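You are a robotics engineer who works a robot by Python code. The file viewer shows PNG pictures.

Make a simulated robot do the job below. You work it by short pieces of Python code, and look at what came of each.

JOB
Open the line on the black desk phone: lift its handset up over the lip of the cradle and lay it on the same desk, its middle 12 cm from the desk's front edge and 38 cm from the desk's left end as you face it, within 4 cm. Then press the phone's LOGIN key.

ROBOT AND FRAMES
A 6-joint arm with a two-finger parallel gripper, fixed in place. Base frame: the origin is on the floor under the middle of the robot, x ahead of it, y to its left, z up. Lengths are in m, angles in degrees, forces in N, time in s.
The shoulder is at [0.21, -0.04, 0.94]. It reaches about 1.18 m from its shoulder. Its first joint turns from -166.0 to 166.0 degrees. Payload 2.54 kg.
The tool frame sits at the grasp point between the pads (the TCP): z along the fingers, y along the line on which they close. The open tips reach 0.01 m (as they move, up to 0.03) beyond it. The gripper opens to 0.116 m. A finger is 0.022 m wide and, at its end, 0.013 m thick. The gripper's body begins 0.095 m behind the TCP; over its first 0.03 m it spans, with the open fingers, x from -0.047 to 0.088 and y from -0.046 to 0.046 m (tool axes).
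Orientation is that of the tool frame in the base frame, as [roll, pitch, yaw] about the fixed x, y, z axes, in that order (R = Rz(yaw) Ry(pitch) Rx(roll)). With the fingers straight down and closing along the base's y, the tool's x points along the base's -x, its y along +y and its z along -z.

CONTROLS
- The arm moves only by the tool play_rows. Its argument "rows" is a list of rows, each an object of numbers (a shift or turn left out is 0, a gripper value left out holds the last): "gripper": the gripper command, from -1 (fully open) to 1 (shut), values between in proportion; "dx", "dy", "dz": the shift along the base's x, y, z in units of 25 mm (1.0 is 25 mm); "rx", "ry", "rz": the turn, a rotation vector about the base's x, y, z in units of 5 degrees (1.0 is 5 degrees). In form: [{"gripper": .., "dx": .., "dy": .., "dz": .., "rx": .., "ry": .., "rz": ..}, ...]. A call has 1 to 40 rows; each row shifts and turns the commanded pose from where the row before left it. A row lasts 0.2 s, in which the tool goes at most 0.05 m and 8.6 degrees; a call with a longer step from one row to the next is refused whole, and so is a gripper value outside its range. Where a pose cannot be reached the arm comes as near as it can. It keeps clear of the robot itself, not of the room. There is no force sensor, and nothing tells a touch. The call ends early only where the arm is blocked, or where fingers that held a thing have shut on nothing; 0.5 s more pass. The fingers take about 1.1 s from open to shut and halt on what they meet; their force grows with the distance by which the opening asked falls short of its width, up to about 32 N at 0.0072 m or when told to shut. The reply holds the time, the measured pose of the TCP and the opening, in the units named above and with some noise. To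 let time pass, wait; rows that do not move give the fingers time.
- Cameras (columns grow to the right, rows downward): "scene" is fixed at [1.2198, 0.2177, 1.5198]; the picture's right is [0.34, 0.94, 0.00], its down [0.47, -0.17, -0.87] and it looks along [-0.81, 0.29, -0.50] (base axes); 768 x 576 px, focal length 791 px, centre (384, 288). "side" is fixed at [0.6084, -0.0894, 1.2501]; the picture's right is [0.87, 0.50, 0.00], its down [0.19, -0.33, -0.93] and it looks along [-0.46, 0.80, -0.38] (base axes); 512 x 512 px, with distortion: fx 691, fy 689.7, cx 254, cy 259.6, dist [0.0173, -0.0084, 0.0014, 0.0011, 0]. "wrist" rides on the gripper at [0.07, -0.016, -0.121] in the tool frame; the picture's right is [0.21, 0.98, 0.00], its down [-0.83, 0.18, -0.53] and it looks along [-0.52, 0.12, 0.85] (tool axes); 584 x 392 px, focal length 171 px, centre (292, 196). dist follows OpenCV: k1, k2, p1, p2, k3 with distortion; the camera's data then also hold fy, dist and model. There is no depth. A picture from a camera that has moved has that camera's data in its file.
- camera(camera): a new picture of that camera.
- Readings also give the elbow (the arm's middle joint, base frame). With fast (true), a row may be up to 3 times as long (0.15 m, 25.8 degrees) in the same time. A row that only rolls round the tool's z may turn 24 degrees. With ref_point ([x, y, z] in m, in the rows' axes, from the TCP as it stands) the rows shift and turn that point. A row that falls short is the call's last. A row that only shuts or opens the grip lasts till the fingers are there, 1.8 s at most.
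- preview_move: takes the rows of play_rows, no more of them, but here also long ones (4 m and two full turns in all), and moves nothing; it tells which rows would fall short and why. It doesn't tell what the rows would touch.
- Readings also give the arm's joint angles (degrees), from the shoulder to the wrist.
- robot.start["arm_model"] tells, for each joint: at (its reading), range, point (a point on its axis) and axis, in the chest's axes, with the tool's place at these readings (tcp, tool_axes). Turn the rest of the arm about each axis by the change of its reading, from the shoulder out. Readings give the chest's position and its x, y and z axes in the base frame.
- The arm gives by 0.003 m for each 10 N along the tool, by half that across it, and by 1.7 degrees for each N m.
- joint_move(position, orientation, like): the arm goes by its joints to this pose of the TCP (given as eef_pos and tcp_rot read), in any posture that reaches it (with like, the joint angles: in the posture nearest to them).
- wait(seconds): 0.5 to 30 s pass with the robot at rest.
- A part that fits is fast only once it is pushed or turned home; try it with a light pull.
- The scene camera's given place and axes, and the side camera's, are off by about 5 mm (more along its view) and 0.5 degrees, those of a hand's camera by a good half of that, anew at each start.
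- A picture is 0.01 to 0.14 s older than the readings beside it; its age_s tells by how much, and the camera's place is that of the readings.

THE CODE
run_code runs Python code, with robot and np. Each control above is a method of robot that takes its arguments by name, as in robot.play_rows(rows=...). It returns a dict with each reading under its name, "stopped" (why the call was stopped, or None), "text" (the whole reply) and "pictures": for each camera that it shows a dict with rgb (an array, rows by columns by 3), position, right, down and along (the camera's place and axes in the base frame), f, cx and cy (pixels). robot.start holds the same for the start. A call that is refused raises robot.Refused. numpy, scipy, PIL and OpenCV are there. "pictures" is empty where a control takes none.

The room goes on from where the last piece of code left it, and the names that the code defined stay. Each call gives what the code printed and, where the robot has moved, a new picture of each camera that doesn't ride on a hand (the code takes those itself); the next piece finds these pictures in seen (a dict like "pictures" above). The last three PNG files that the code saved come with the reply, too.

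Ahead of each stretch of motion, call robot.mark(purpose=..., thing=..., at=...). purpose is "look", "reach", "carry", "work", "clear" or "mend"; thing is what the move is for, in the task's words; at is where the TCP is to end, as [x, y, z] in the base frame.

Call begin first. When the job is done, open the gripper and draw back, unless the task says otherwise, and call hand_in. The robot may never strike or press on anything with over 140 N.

Request:
begin()

```text
The code runs in /workdir/runs/start0.
t: 0.0
eef_pos: [0.3578, 0.286, 1.021]
tcp_rot: [-180.0, 0.0, -179.9]
opening: 0.1158
joint angles: [-65.6, -16.3, 0.0, 104.8, 0.0, 90.0, 65.6]
elbow: [0.1578, -0.1526, 1.3662]
chest position: [0.2105, -0.0, 0.9392]
chest axes: [[1.0, -0.0002, -0.0005], [0.0002, 1.0, -0.0002], [0.0005, 0.0002, 1.0]]
at 0 s; pictures: scene, side
```

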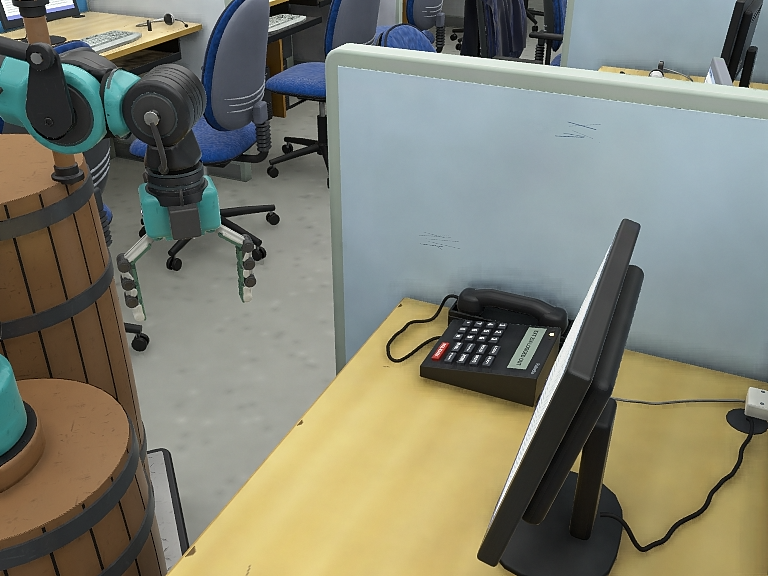

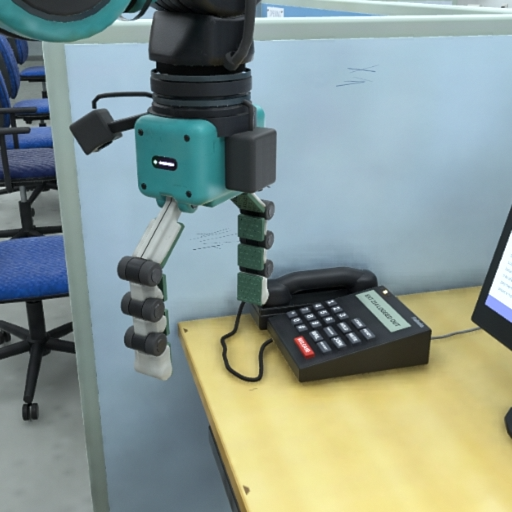

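```python
from PIL import Image
import cv2, json
s=robot.start
print(s.keys())
for k,v in s.items():
    if k!='pictures': print(k,v)
for c,p in s['pictures'].items():
    print(c,{k:v for k,v in p.items() if k!='rgb'})
def save(p,name,box=None,sc=1):
    im=Image.fromarray(p['rgb'])
    if box: im=im.crop(box)
    im=im.resize((int(im.width*sc),int(im.height*sc)),Image.BICUBIC); im.save(name)
r=robot.camera(camera='wrist')
W0=r['pictures']['wrist']; print({k:v for k,v in W0.items() if k!='rgb'})
S0=s['pictures']['scene'];D0=s['pictures']['side']
save(S0,'a.png',(370,260,610,440),5)
save(D0,'b.png',(200,240,460,420),5)
save(W0,'c.png',None,2)
```

```text
dict_keys(['stopped', 'text', 't', 'eef_pos', 'tcp_rot', 'opening', 'joint angles', 'elbow', 'chest position', 'chest axes', 'pictures', 'arm_model'])
stopped None
text t: 0.0
eef_pos: [0.3578, 0.286, 1.021]
tcp_rot: [-180.0, 0.0, -179.9]
opening: 0.1158
joint angles: [-65.6, -16.3, 0.0, 104.8, 0.0, 90.0, 65.6]
elbow: [0.1578, -0.1526, 1.3662]
chest position: [0.2105, -0.0, 0.9392]
chest axes: [[1.0, -0.0002, -0.0005], [0.0002, 1.0, -0.0002], [0.0005, 0.0002, 1.0]]
t 0.0
eef_pos [0.3578, 0.286, 1.021]
tcp_rot [-180.0, 0.0, -179.9]
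opening 0.1158
joint angles [-65.6, -16.3, 0.0, 104.8, 0.0, 90.0, 65.6]
elbow [0.1578, -0.1526, 1.3662]
chest position [0.2105, -0.0, 0.9392]
chest axes [[1.0, -0.0002, -0.0005], [0.0002, 1.0, -0.0002], [0.0005, 0.0002, 1.0]]
arm_model {'at': [-65.57, -16.25, 0.0, 104.82, 0.03, 89.97, 65.55], 'range': [[-164.0, 164.0], [-52.0, 84.0], [0.0, 0.0], [28.0, 167.0], [-164.0, 164.0], [-115.0, 115.0], [-172.0, 172.0]], 'point': [[-0.0004, -0.0402, -0.1592], [-0.0005, -0.0402, 0.0008], [-0.016, -0.0742, 0.129], [-0.0522, -0.1537, 0.4281], [0.1057, 0.1938, 0.3273], [0.147, 0.2849, 0.3274], [0.147, 0.2849, 0.2624]], 'axis': [[0.0005, 0.0002, -1.0], [0.0, 0.0, 0.0], [0.0, 0.0, 0.0], [0.0, 0.0, 0.0], [0.4135, 0.9105, 0.0004], [-0.9105, 0.4135, 0.0002], [0.0002, 0.001, -1.0]], 'slides': [False, False, False, False, False, False, False], 'tcp': [0.1471, 0.2851, 0.0824], 'tool_axes': [[-1.0, -0.0004, -0.0002], [-0.0004, 1.0, 0.001], [0.0002, 0.001, -1.0]]}
scene {'position': array([1.2198, 0.2177, 1.5198]), 'right': array([0.3393, 0.9407, 0.    ]), 'down': array([ 0.4711, -0.1699, -0.8655]), 'along': array([-0.8142,  0.2937, -0.5008]), 'f': 791.3, 'cx': 384.0, 'cy': 288.0, 'age_s': 0.051}
wrist {'position': array([0.2877, 0.27  , 1.1411]), 'right': array([-2.153e-01,  9.766e-01,  4.000e-04]), 'down': array([0.826 , 0.1819, 0.5334]), 'along': array([ 0.521 ,  0.1151, -0.8458]), 'f': 171.2, 'cx': 292.0, 'cy': 196.0, 'age_s': 0.049}
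side {'position': array([ 0.6084, -0.0894,  1.2501]), 'right': array([0.8665, 0.4991, 0.    ]), 'down': array([ 0.1874, -0.3253, -0.9268]), 'along': array([-0.4626,  0.8031, -0.3755]), 'f': 691.0, 'cx': 254.0, 'cy': 259.6, 'fy': 689.7, 'dist': array([ 0.0173, -0.0084,  0.0014,  0.0011,  0.    ]), 'model': 'radial', 'age_s': 0.054}
{'position': array([0.2877, 0.27  , 1.1411]), 'right': array([-2.153e-01,  9.766e-01,  4.000e-04]), 'down': array([0.826 , 0.1819, 0.5334]), 'along': array([ 0.521 ,  0.1151, -0.8458]), 'f': 171.2, 'cx': 292.0, 'cy': 196.0, 'age_s': 0.049}
at 0 s; pictures: a.png, b.png, c.png
```

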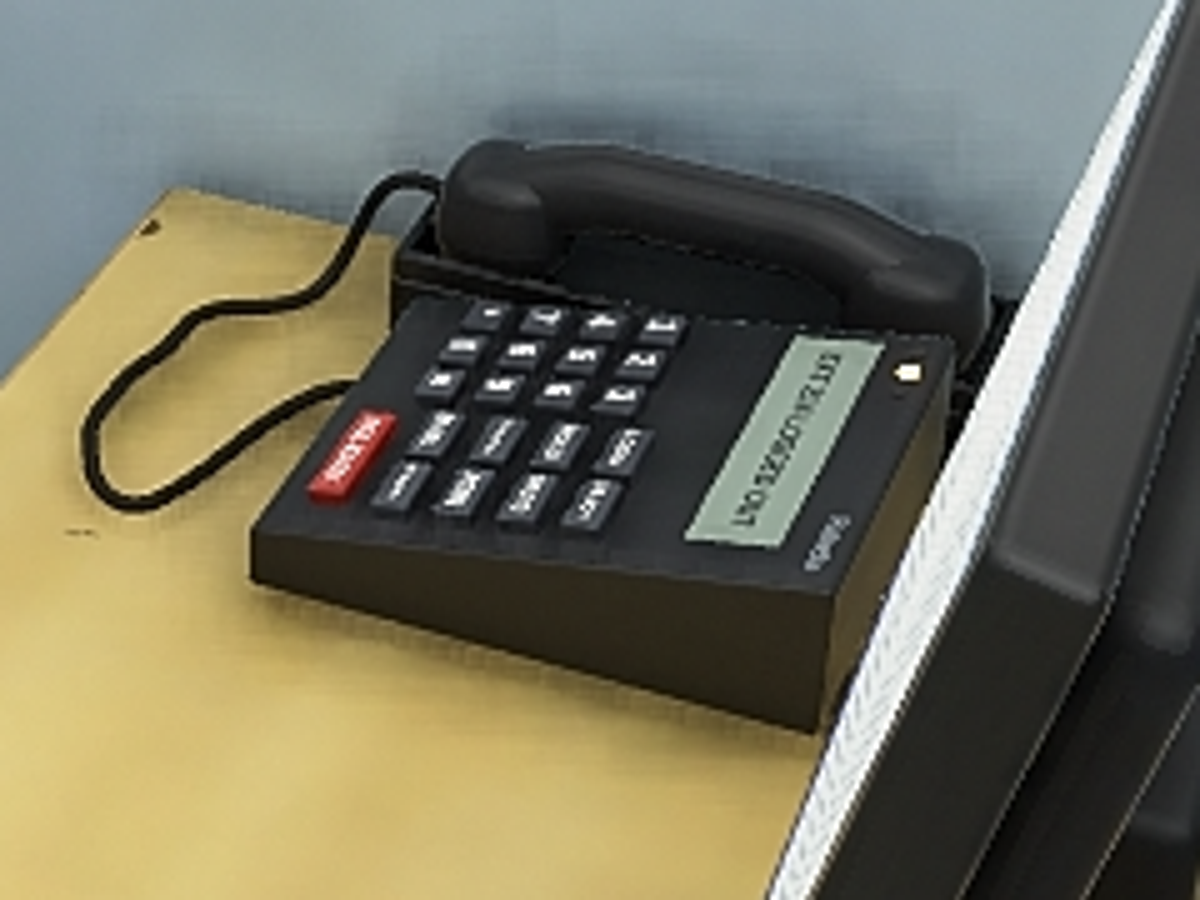

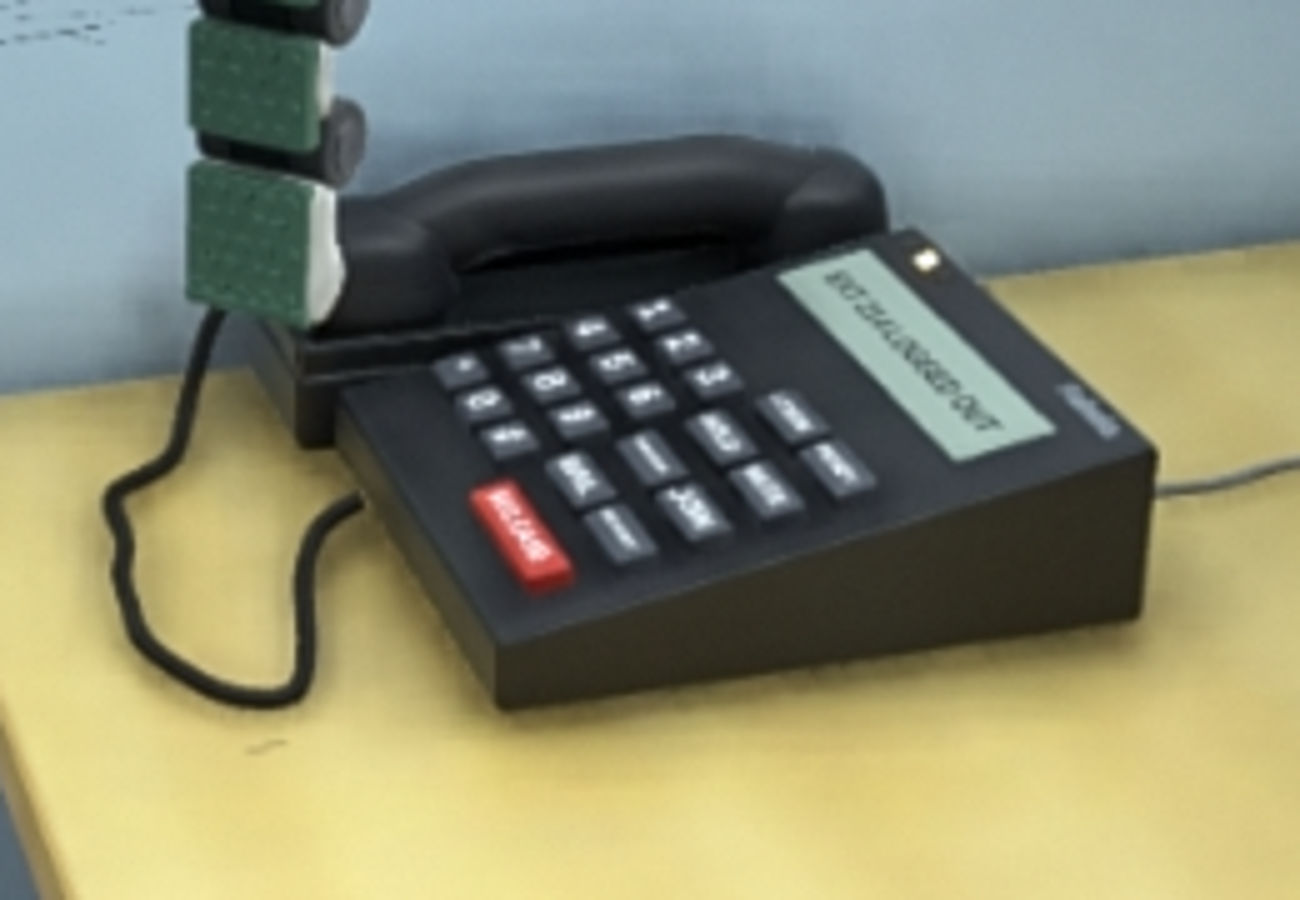

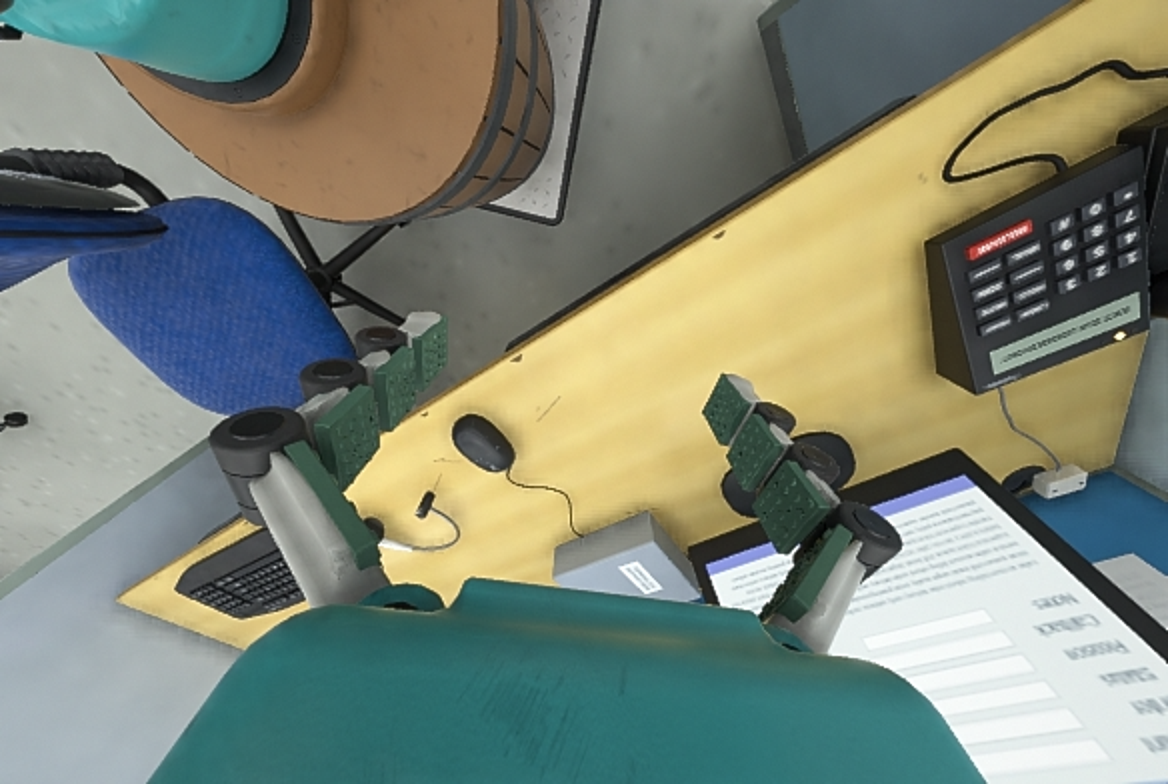

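```python
from scipy.spatial.transform import Rotation as Rot
from scipy.optimize import least_squares
np.set_printoptions(precision=4,suppress=True)
def avg(cam,n=8):
    ps=[robot.camera(camera=cam)['pictures'][cam] for _ in range(n)]
    p=dict(ps[-1]); p['rgb']=np.mean([q['rgb'].astype(float) for q in ps],0).round().astype(np.uint8)
    for k in('position','right','down','along'): p[k]=np.mean([q[k] for q in ps],0)
    return p
def ray(p,uv):
    u,v=uv
    if 'dist' in p:
        K=np.array([[p['f'],0,p['cx']],[0,p['fy'],p['cy']],[0,0,1]])
        x,y=cv2.undistortPoints(np.array([[[u,v]]],float),K,np.array(p['dist']))[0,0]
    else: x,y=(u-p['cx'])/p['f'],(v-p['cy'])/p['f']
    d=x*p['right']+y*p['down']+p['along']
    return np.array(p['position']),d/np.linalg.norm(d)
def proj(p,X):
    X=np.atleast_2d(X)-p['position']
    c=np.stack([X@p['right'],X@p['down'],X@p['along']],1)
    if 'dist' in p:
        K=np.array([[p['f'],0,p['cx']],[0,p['fy'],p['cy']],[0,0,1]])
        return cv2.projectPoints(c,np.zeros(3),np.zeros(3),K,np.array(p['dist']))[0][:,0]
    return np.stack([p['cx']+p['f']*c[:,0]/c[:,2],p['cy']+p['f']*c[:,1]/c[:,2]],1)
def tri(obs):
    A=np.zeros((3,3));b=np.zeros(3);rs=[ray(p,uv) for p,uv in obs]
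    for o,d in rs:
        M=np.eye(3)-np.outer(d,d);A+=M;b+=M@o
    X=np.linalg.solve(A,b)
    return X,[float(np.linalg.norm(np.cross(X-o,d)).round(4)) for o,d in rs]
def onz(p,uv,z):
    o,d=ray(p,uv);return o+d*(z-o[2])/d[2]
S0=avg('scene');D0=avg('side');W0=avg('wrist')
A=lambda x,y:(370+x/5,260+y/5);B=lambda x,y:(200+x/5,240+y/5);C=lambda x,y:(x/2,y/2)
pts={'FRT':(A(252,531),B(497,645)),'FRB':(A(251,581),B(497,709)),'BRT':(A(835,597),B(1157,447)),'BRB':(A(815,733),B(1141,617)),
'LED':(A(907,373),B(926,260)),'d1':(A(796,335),B(776,272)),'d2':(A(884,341),B(871,249)),'d3':(A(781,547),B(1056,431)),'d4':(A(686,540),B(955,461)),
'corner':(A(172,188),(179,323)),'rel':(A(352,449),B(522,528)),'k1':(A(660,324),B(654,309)),'k3':(A(620,394),B(711,376)),'k#':(A(441,380),B(508,437)),
'f11':(A(626,447),B(790,412)),'f12':(A(594,500),B(835,465)),'f41':(A(436,430),B(578,475)),'f42':(A(402,482),B(620,530)),'chip':((300.5,422.5),(246,490))}
P={}
for k,(a,b) in pts.items():
    X,e=tri([(S0,a),(D0,b)]);P[k]=X;print(k,X,e,proj(W0,X)*2)
save(S0,'a.png',(420,310,540,385),10)
save(D0,'b.png',(280,290,400,365),10)
save(W0,'c.png',(450,20,584,210),6)
```

```text
FRT [0.2663 0.6236 0.7758] [0.0005, 0.0005] [[937.7692 242.1282]]
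FRB [0.2669 0.6235 0.7565] [0.0005, 0.0005] [[920.9688 239.6484]]
BRT [0.3992 0.7567 0.8088] [0.0006, 0.0006] [[974.9845 394.946 ]]
BRB [0.3999 0.7549 0.7576] [0.0013, 0.0013] [[934.6731 373.5294]]
LED [0.3043 0.8361 0.8117] [0.001, 0.001] [[1117.5703  334.6998]]
d1 [0.2631 0.819  0.805 ] [0.0011, 0.0011] [[1137.8811  289.9825]]
d2 [0.2856 0.8384 0.8111] [0.0019, 0.0019] [[1137.7599  317.8954]]
d3 [0.3719 0.7534 0.8087] [0.0012, 0.0012] [[992.2506 374.1572]]
d4 [0.351  0.7326 0.8028] [0.0007, 0.0007] [[986.8154 351.5189]]
corner [0.0227 0.6905 0.7523] [0.0019, 0.0019] [[1253.3307 -108.6885]]
rel [0.2535 0.6634 0.7889] [0.0014, 0.0014] [[995.986  239.8323]]
k1 [0.2395 0.7809 0.803 ] [0.0014, 0.0014] [[1129.3925  255.7622]]
k3 [0.2712 0.7502 0.8018] [0.0014, 0.0014] [[1068.773   281.9517]]
k# [0.2279 0.7067 0.7902] [0.0012, 0.0012] [[1060.1123  221.668 ]]
f11 [0.3007 0.7374 0.8033] [0.0012, 0.0012] [[1032.3778  308.5177]]
f12 [0.3228 0.7151 0.8027] [0.0012, 0.0012] [[994.9616 324.1361]]
f41 [0.257  0.6915 0.7926] [0.001, 0.001] [[1021.4322  251.2551]]
f42 [0.28   0.6692 0.7925] [0.001, 0.001] [[981.8712 270.3157]]
chip [0.3087 0.4133 0.752 ] [0.0009, 0.0009] [[713.9079 234.4156]]
at 0 s; pictures: a.png, b.png, c.png
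```

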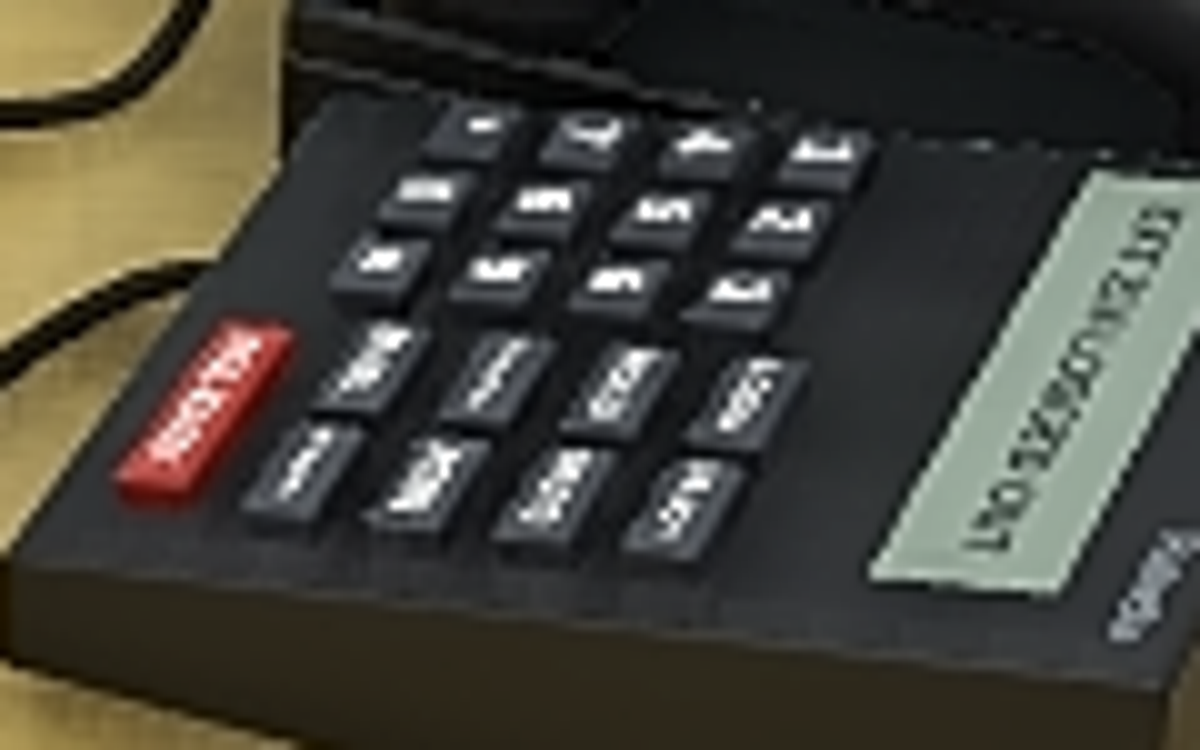

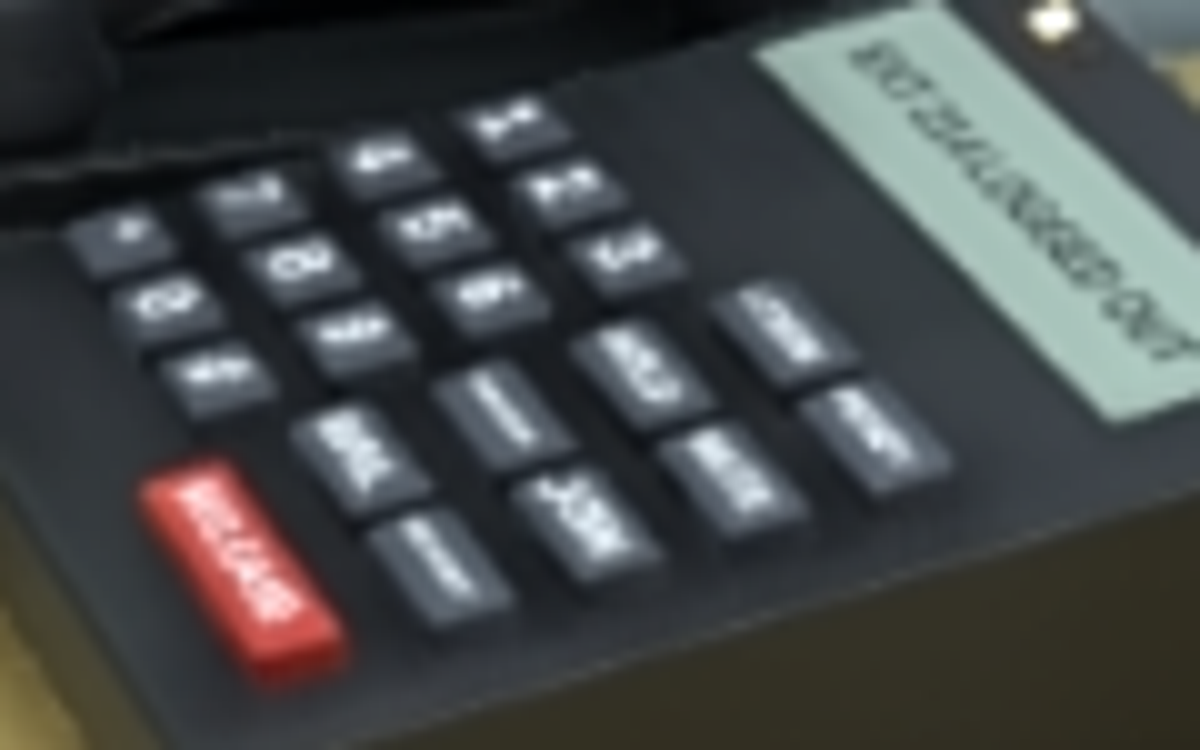

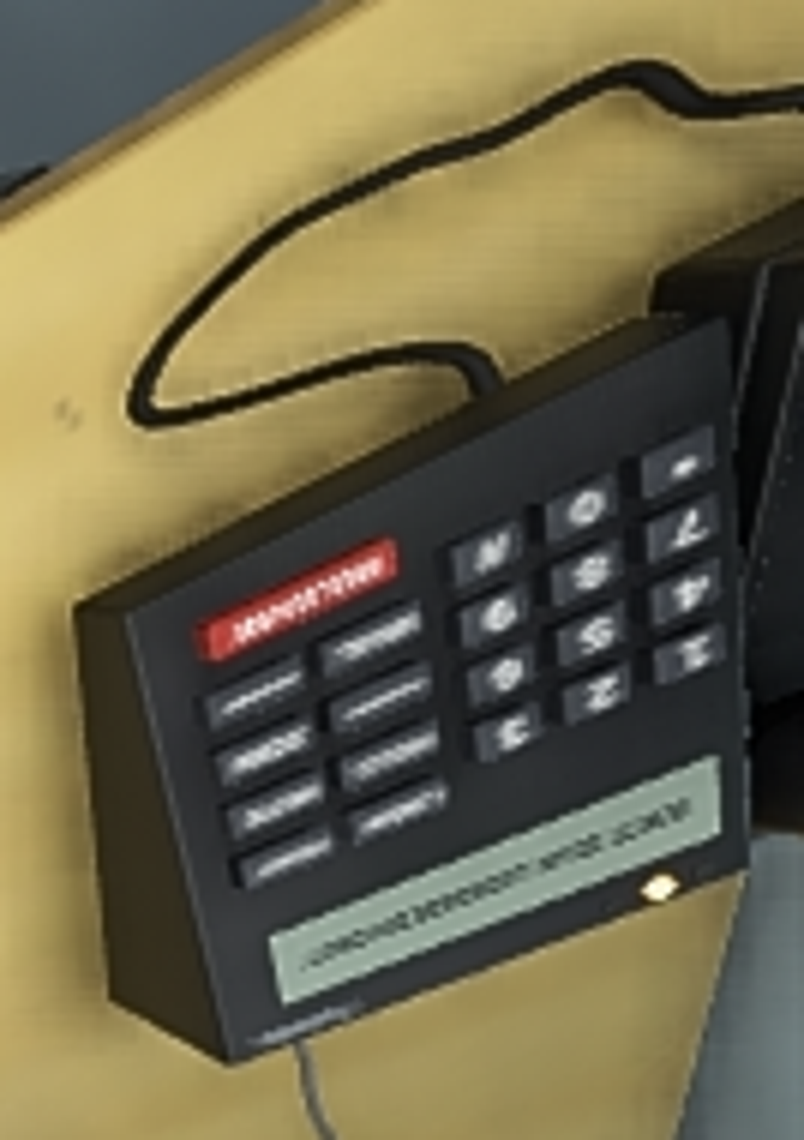

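```python
def gam(p,g=0.55):
    q=dict(p);q['rgb']=(255*(p['rgb']/255.)**g).astype(np.uint8);return q
# desk front edge from colour
def edge_pts(p,rows,x0,x1):
    out=[]
    im=p['rgb'].astype(float); y=(im[...,0]-im[...,2])
    for r in rows:
        a,b=x0(r),x1(r)
        seg=y[r,a:b]; 
        i=np.argmax(seg>45)
        if i>0: out.append((a+i-1+(45-seg[i-1])/(seg[i]-seg[i-1])+0.5,r+0.5))
    return out
zs=0.753
e=edge_pts(S0,range(305,570,10),lambda r:int(404-(r-298)*0.845)-12,lambda r:int(404-(r-298)*0.845)+12)
E=np.array([onz(S0,q,zs) for q in e]);print(E[::4])
c=E.mean(0);u=np.linalg.svd(E-c)[2][0];u*=np.sign(u[0]);print(u,np.degrees(np.arctan2(u[1],u[0])))
v=np.array([-u[1],u[0],0]);
print('corner',onz(S0,A(172,188),zs),onz(D0,(178.5,323),zs))
O=P['corner'].copy();O[2]=0;O+=v*((c-O)@v)
def d(X):X=np.array(X)-O;return np.array([X@u,X@v,X[2]])
def w(a,b,z):return O+a*u+b*v+np.array([0,0,z])
for k in P:print(k,d(P[k]))
print('left end',[d(onz(S0,q,zs)) for q in[(440,305.5),(630,350),(760,381)]],[d(onz(D0,q,zs)) for q in[(230,316),(400,295),(480,285)]])
save(gam(S0),'a.png',(440,275,590,350),8)
save(gam(D0),'b.png',(240,255,400,340),8)
save(S0,'c.png',(150,200,768,576),2)
```

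```text
[[0.0432 0.6696 0.753 ]
 [0.1465 0.5664 0.753 ]
 [0.235  0.4782 0.753 ]
 [0.3119 0.4024 0.753 ]
 [0.3792 0.3367 0.753 ]
 [0.4384 0.2782 0.753 ]
 [0.491  0.2265 0.753 ]]
[ 0.7117 -0.7025 -0.    ] -44.630389567783226
corner [0.0204 0.6914 0.753 ] [0.0256 0.6862 0.753 ]
FRT [0.2204 0.125  0.7758]
FRB [0.2209 0.1253 0.7565]
BRT [0.2214 0.3131 0.8088]
BRB [0.2232 0.3123 0.7576]
LED [0.0981 0.3029 0.8117]
d1 [0.0808 0.2618 0.805 ]
d2 [0.0832 0.2914 0.8111]
d3 [0.2043 0.2916 0.8087]
d4 [0.204  0.262  0.8028]
corner [0.     0.0015 0.7523]
rel [0.1832 0.1443 0.7889]
k1 [0.0908 0.2181 0.803 ]
k3 [0.1349 0.2185 0.8018]
k# [0.1347 0.1571 0.7902]
f11 [0.1649 0.2301 0.8033]
f12 [0.1963 0.2298 0.8027]
f41 [0.1661 0.1668 0.7926]
f42 [0.1981 0.1671 0.7925]
chip [0.3983 0.0051 0.752 ]
left end [array([-0.0037,  0.0723,  0.753 ]), array([-0.0034,  0.4193,  0.753 ]), array([-0.0016,  0.6244,  0.753 ])] [array([0.003 , 0.0836, 0.753 ]), array([0.0024, 0.3806, 0.753 ]), array([0.0013, 0.5345, 0.753 ])]
at 0 s; pictures: a.png, b.png, c.png
```

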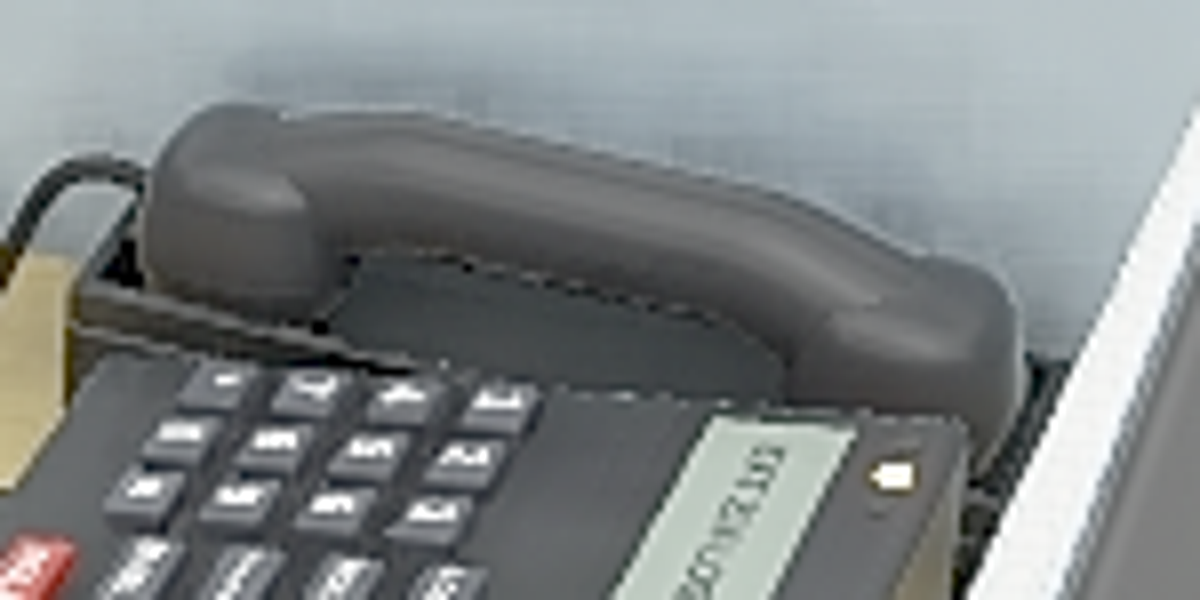

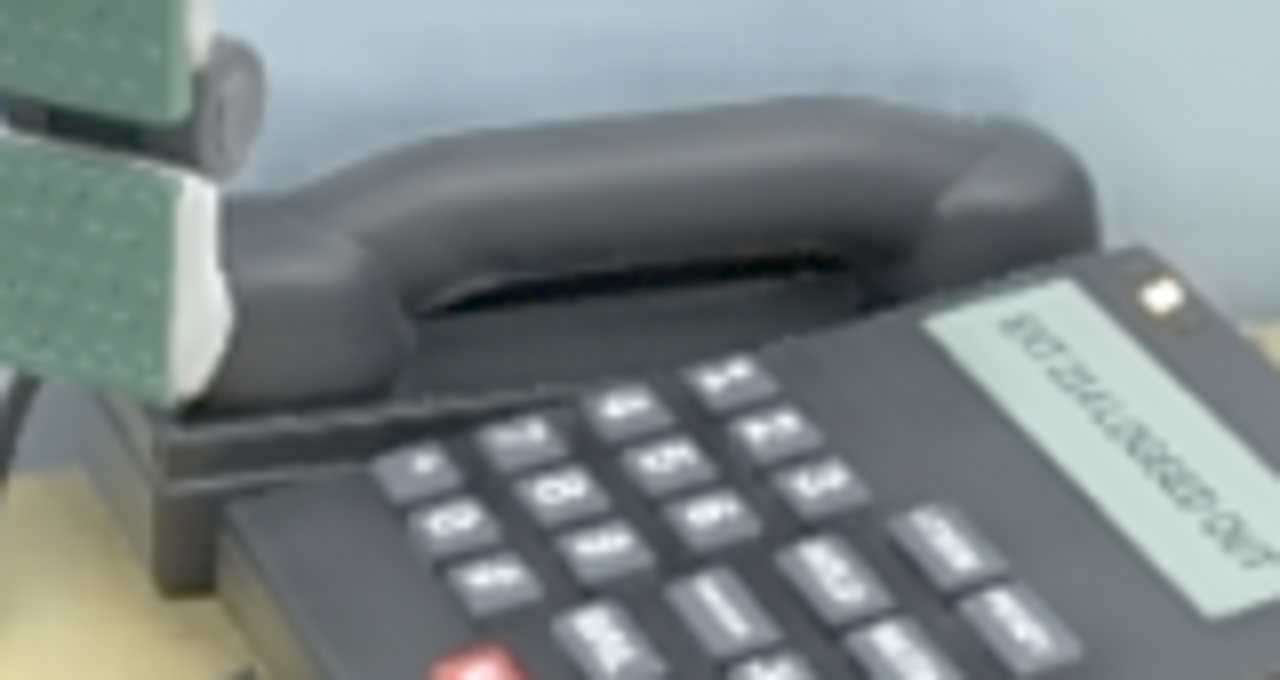

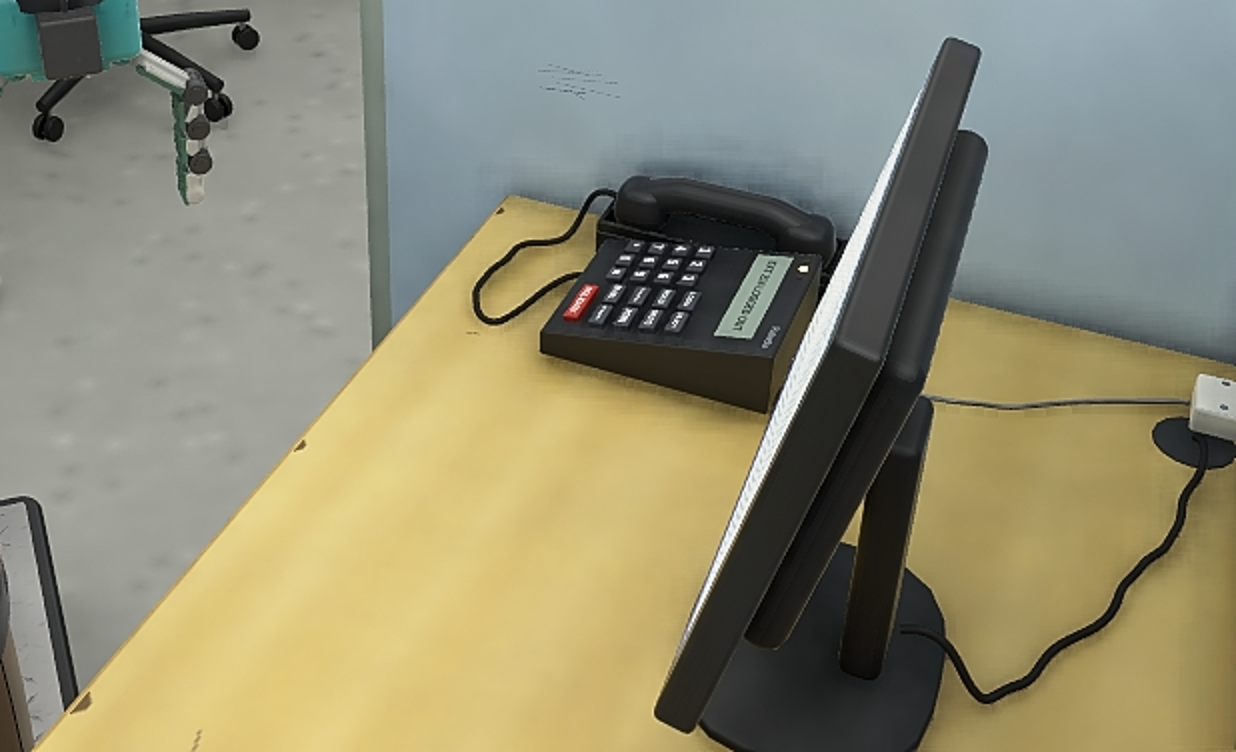

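```python
def mont(items,name):
    ims=[]
    for p,box,sc in items:
        im=Image.fromarray(p['rgb']).crop(box);ims.append(im.resize((int(im.width*sc),int(im.height*sc)),Image.BICUBIC))
    Wd=sum(i.width for i in ims);H=max(i.height for i in ims);o=Image.new('RGB',(Wd,H));x=0
    for i in ims:o.paste(i,(x,0));x+=i.width
    o.save(name)
mont([(S0,(545,105,615,155),10),(D0,(322,50,392,100),10)],'a.png')
mont([(S0,(405,215,475,265),10),(D0,(180,215,250,265),10)],'b.png')
mont([(S0,(90,50,280,330),3.5),(D0,(50,0,300,400),2.5)],'c.png')
```

```text
at 0 s; pictures: a.png, b.png, c.png
```

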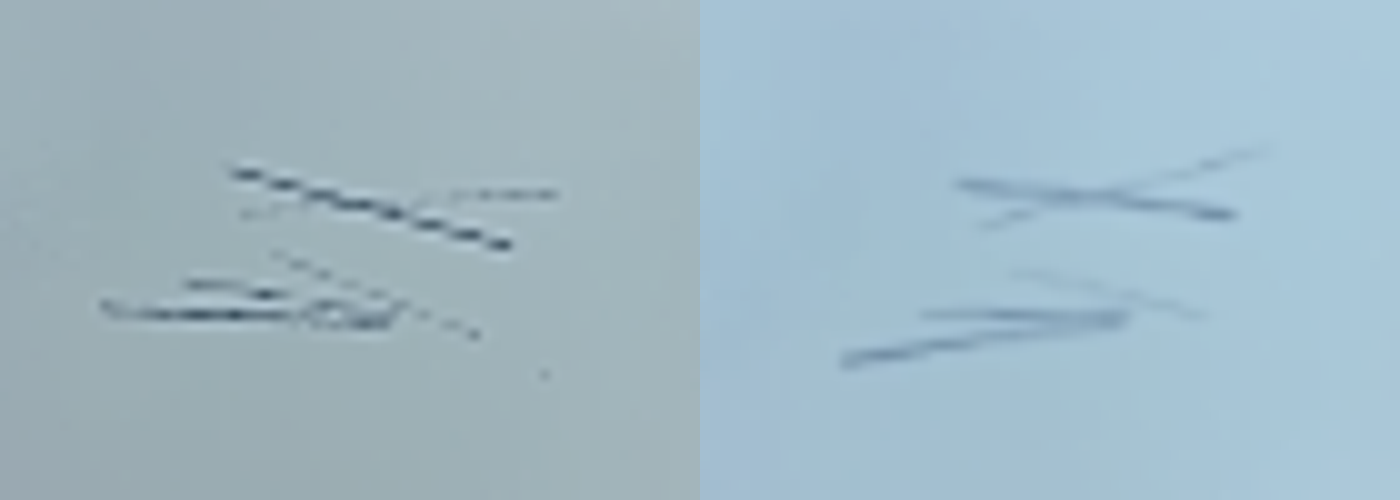

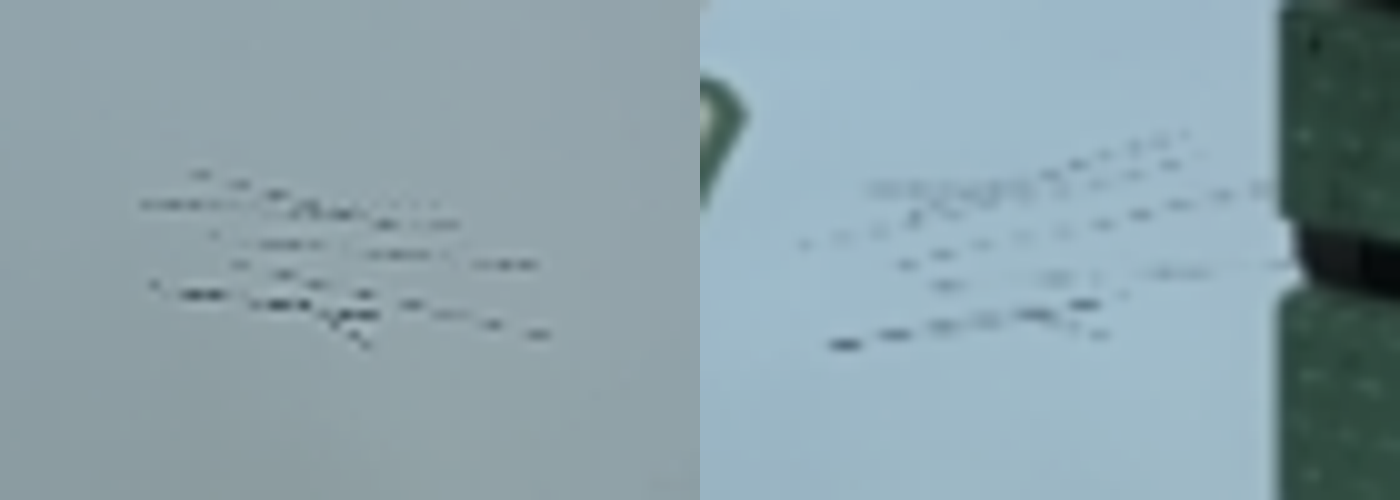

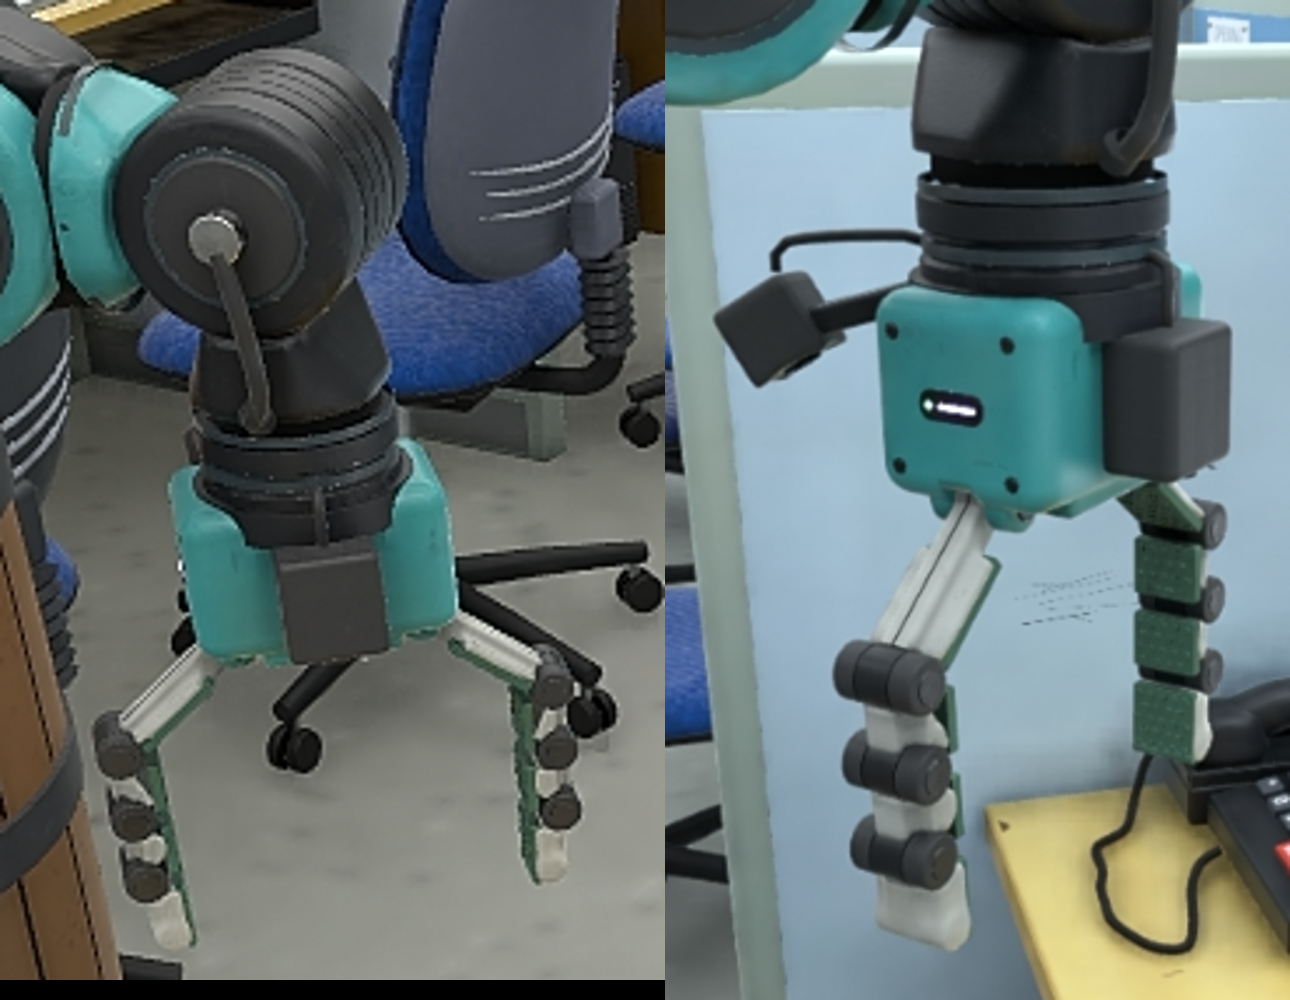

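```python
def T(n,a,b):
    X,e=tri([(S0,a),(D0,b)]);print(n,d(X),e);return X
for a,b in[((230,171),(955,183)),((513,247),(1240,216)),((100,309),(840,362))]:
    T('wall',(545+a[0]/10,105+a[1]/10),(322+(b[0]-700)/10,50+b[1]/10))
T('wall',(405+32,215+31),(180+32.5,215+31.5))
A2=lambda x,y:(440+x/8,275+y/8);B2=lambda x,y:(240+x/8,255+y/8)
T('cradle FR top',A2(80,285),B2(165,435))
T('cradle FR step',A2(75,328),B2(168,487))
T('body FL top',A2(108,352),B2(226,507))
T('body BL top',A2(965,420),B2(1143,247))
def onu(p,uv,uu):
    o,dd=ray(p,uv);t=(uu-(o-O)@u)/(dd@u);return d(o+t*dd)
def onv(p,uv,vv):
    o,dd=ray(p,uv);t=(vv-(o-O)@v)/(dd@v);return d(o+t*dd)
T('handle centre',A2(590,222),B2(650,195))
T('bend1',A2(425,182),B2(475,210))
T('bend2',A2(745,255),B2(825,172))
T('crease1',A2(295,185),B2(350,240))
T('crease2',A2(835,315),B2(945,200))
for uu in(0.025,0.035,0.045):
    print(uu,onu(S0,A2(600,150),uu),onu(S0,A2(580,288),uu),onu(D0,B2(640,113),uu),onu(D0,B2(650,263),uu))
print('wall top',onu(S0,(500,62),-0.04),onu(S0,(500,85),-0.04),onu(D0,(400,20),-0.04),onu(D0,(400,40),-0.04),'front',onu(S0,(328,150),-0.04),onu(D0,(62,200),-0.04))
print('mon BL',[ (d(x[0]),x[1]) for x in [tri([(D0,(472,319)),(W0,C(958,448))])]])
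print('mon BR',[ (d(x[0]),x[1]) for x in [tri([(S0,(477,557)),(W0,C(689,547))])]])
print('tcp',d(s['eef_pos']),'shoulder',d([0.21,-0.04,0.94]),'scene',d(S0['position']),'side',d(D0['position']))
print('target',w(.38,.12,.753))
cord=[(440,186),(415,178),(380,190),(345,260),(310,298),(205,308),(150,360),(100,410),(88,460),(110,497),(150,502),(230,440),(300,400),(355,388)]
print([d(onz(S0,A(*q),0.756)) for q in cord])
```

```text
wall [-0.0067  0.2678  1.1305] [0.0007, 0.0007]
wall [-0.0044  0.3123  1.125 ] [0.0011, 0.0011]
wall [-0.0057  0.2505  1.1059] [0.001, 0.001]
wall [-0.0089  0.06    0.871 ] [0.0011, 0.0011]
cradle FR top [0.0649 0.1163 0.7907] [0.0008, 0.0008]
cradle FR step [0.0669 0.1163 0.7808] [0.0008, 0.0008]
body FL top [0.072  0.1259 0.7788] [0.0018, 0.0018]
body BL top [0.0712 0.3115 0.8105] [0.0023, 0.0023]
handle centre [0.039  0.2216 0.818 ] [0.0019, 0.0019]
bend1 [0.0404 0.1851 0.8196] [0.0019, 0.0019]
bend2 [0.0429 0.2564 0.8206] [0.002, 0.002]
crease1 [0.0473 0.1581 0.8178] [0.0002, 0.0002]
crease2 [0.0511 0.2784 0.8158] [0.0023, 0.0023]
0.025 [0.025  0.2187 0.8299] [0.025  0.2172 0.7946] [0.025  0.225  0.8273] [0.025  0.2284 0.7945]
0.035 [0.035  0.2211 0.8358] [0.035  0.2197 0.8009] [0.035  0.2211 0.8318] [0.035  0.2245 0.7993]
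0.045 [0.045  0.2236 0.8418] [0.045  0.2222 0.8071] [0.045  0.2172 0.8363] [0.045  0.2205 0.8042]
wall top [-0.04    0.1428  1.2021] [-0.04    0.1456  1.1658] [-0.04    0.3632  1.1938] [-0.04    0.3657  1.1649] front [-0.04   -0.1737  1.0071] [-0.04   -0.1548  0.9529]
mon BL [(array([0.2676, 0.3425, 0.8432]), [0.0004, 0.0004])]
mon BR [(array([0.6034, 0.349 , 0.8429]), [0.0011, 0.0011])]
tcp [ 0.5226 -0.051   1.021 ] shoulder [ 0.6465 -0.3868  0.94  ] scene [1.1841 0.506  1.5198] side [ 0.9647 -0.1421  1.2501]
target [0.3764 0.5079 0.753 ]
[array([-0.0415,  0.0939,  0.756 ]), array([-0.0431,  0.0832,  0.756 ]), array([-0.0292,  0.0743,  0.756 ]), array([0.0231, 0.0806, 0.756 ]), array([0.0526, 0.0786, 0.756 ]), array([0.0747, 0.0469, 0.756 ]), array([0.1141, 0.0427, 0.756 ]), array([0.1501, 0.0397, 0.756 ]), array([0.1793, 0.0485, 0.756 ]), array([0.1959, 0.0642, 0.756 ]), array([0.1929, 0.0774, 0.756 ]), array([0.1481, 0.0875, 0.756 ]), array([0.1154, 0.1   , 0.756 ]), array([0.1004, 0.1146, 0.756 ])]
at 0 s; pictures: none, as the robot has not moved
```

```python
mont([(gam(S0,.7),(105,225,165,330),9),(gam(S0,.7),(205,210,265,315),9)],'a.png')
mont([(gam(D0,.7),(105,185,205,390),5),(gam(D0,.7),(215,180,295,320),7)],'b.png')
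save(gam(W0,.7),'c.png',(90,140,470,340),4)
```

```text
at 0 s; pictures: a.png, b.png, c.png
```

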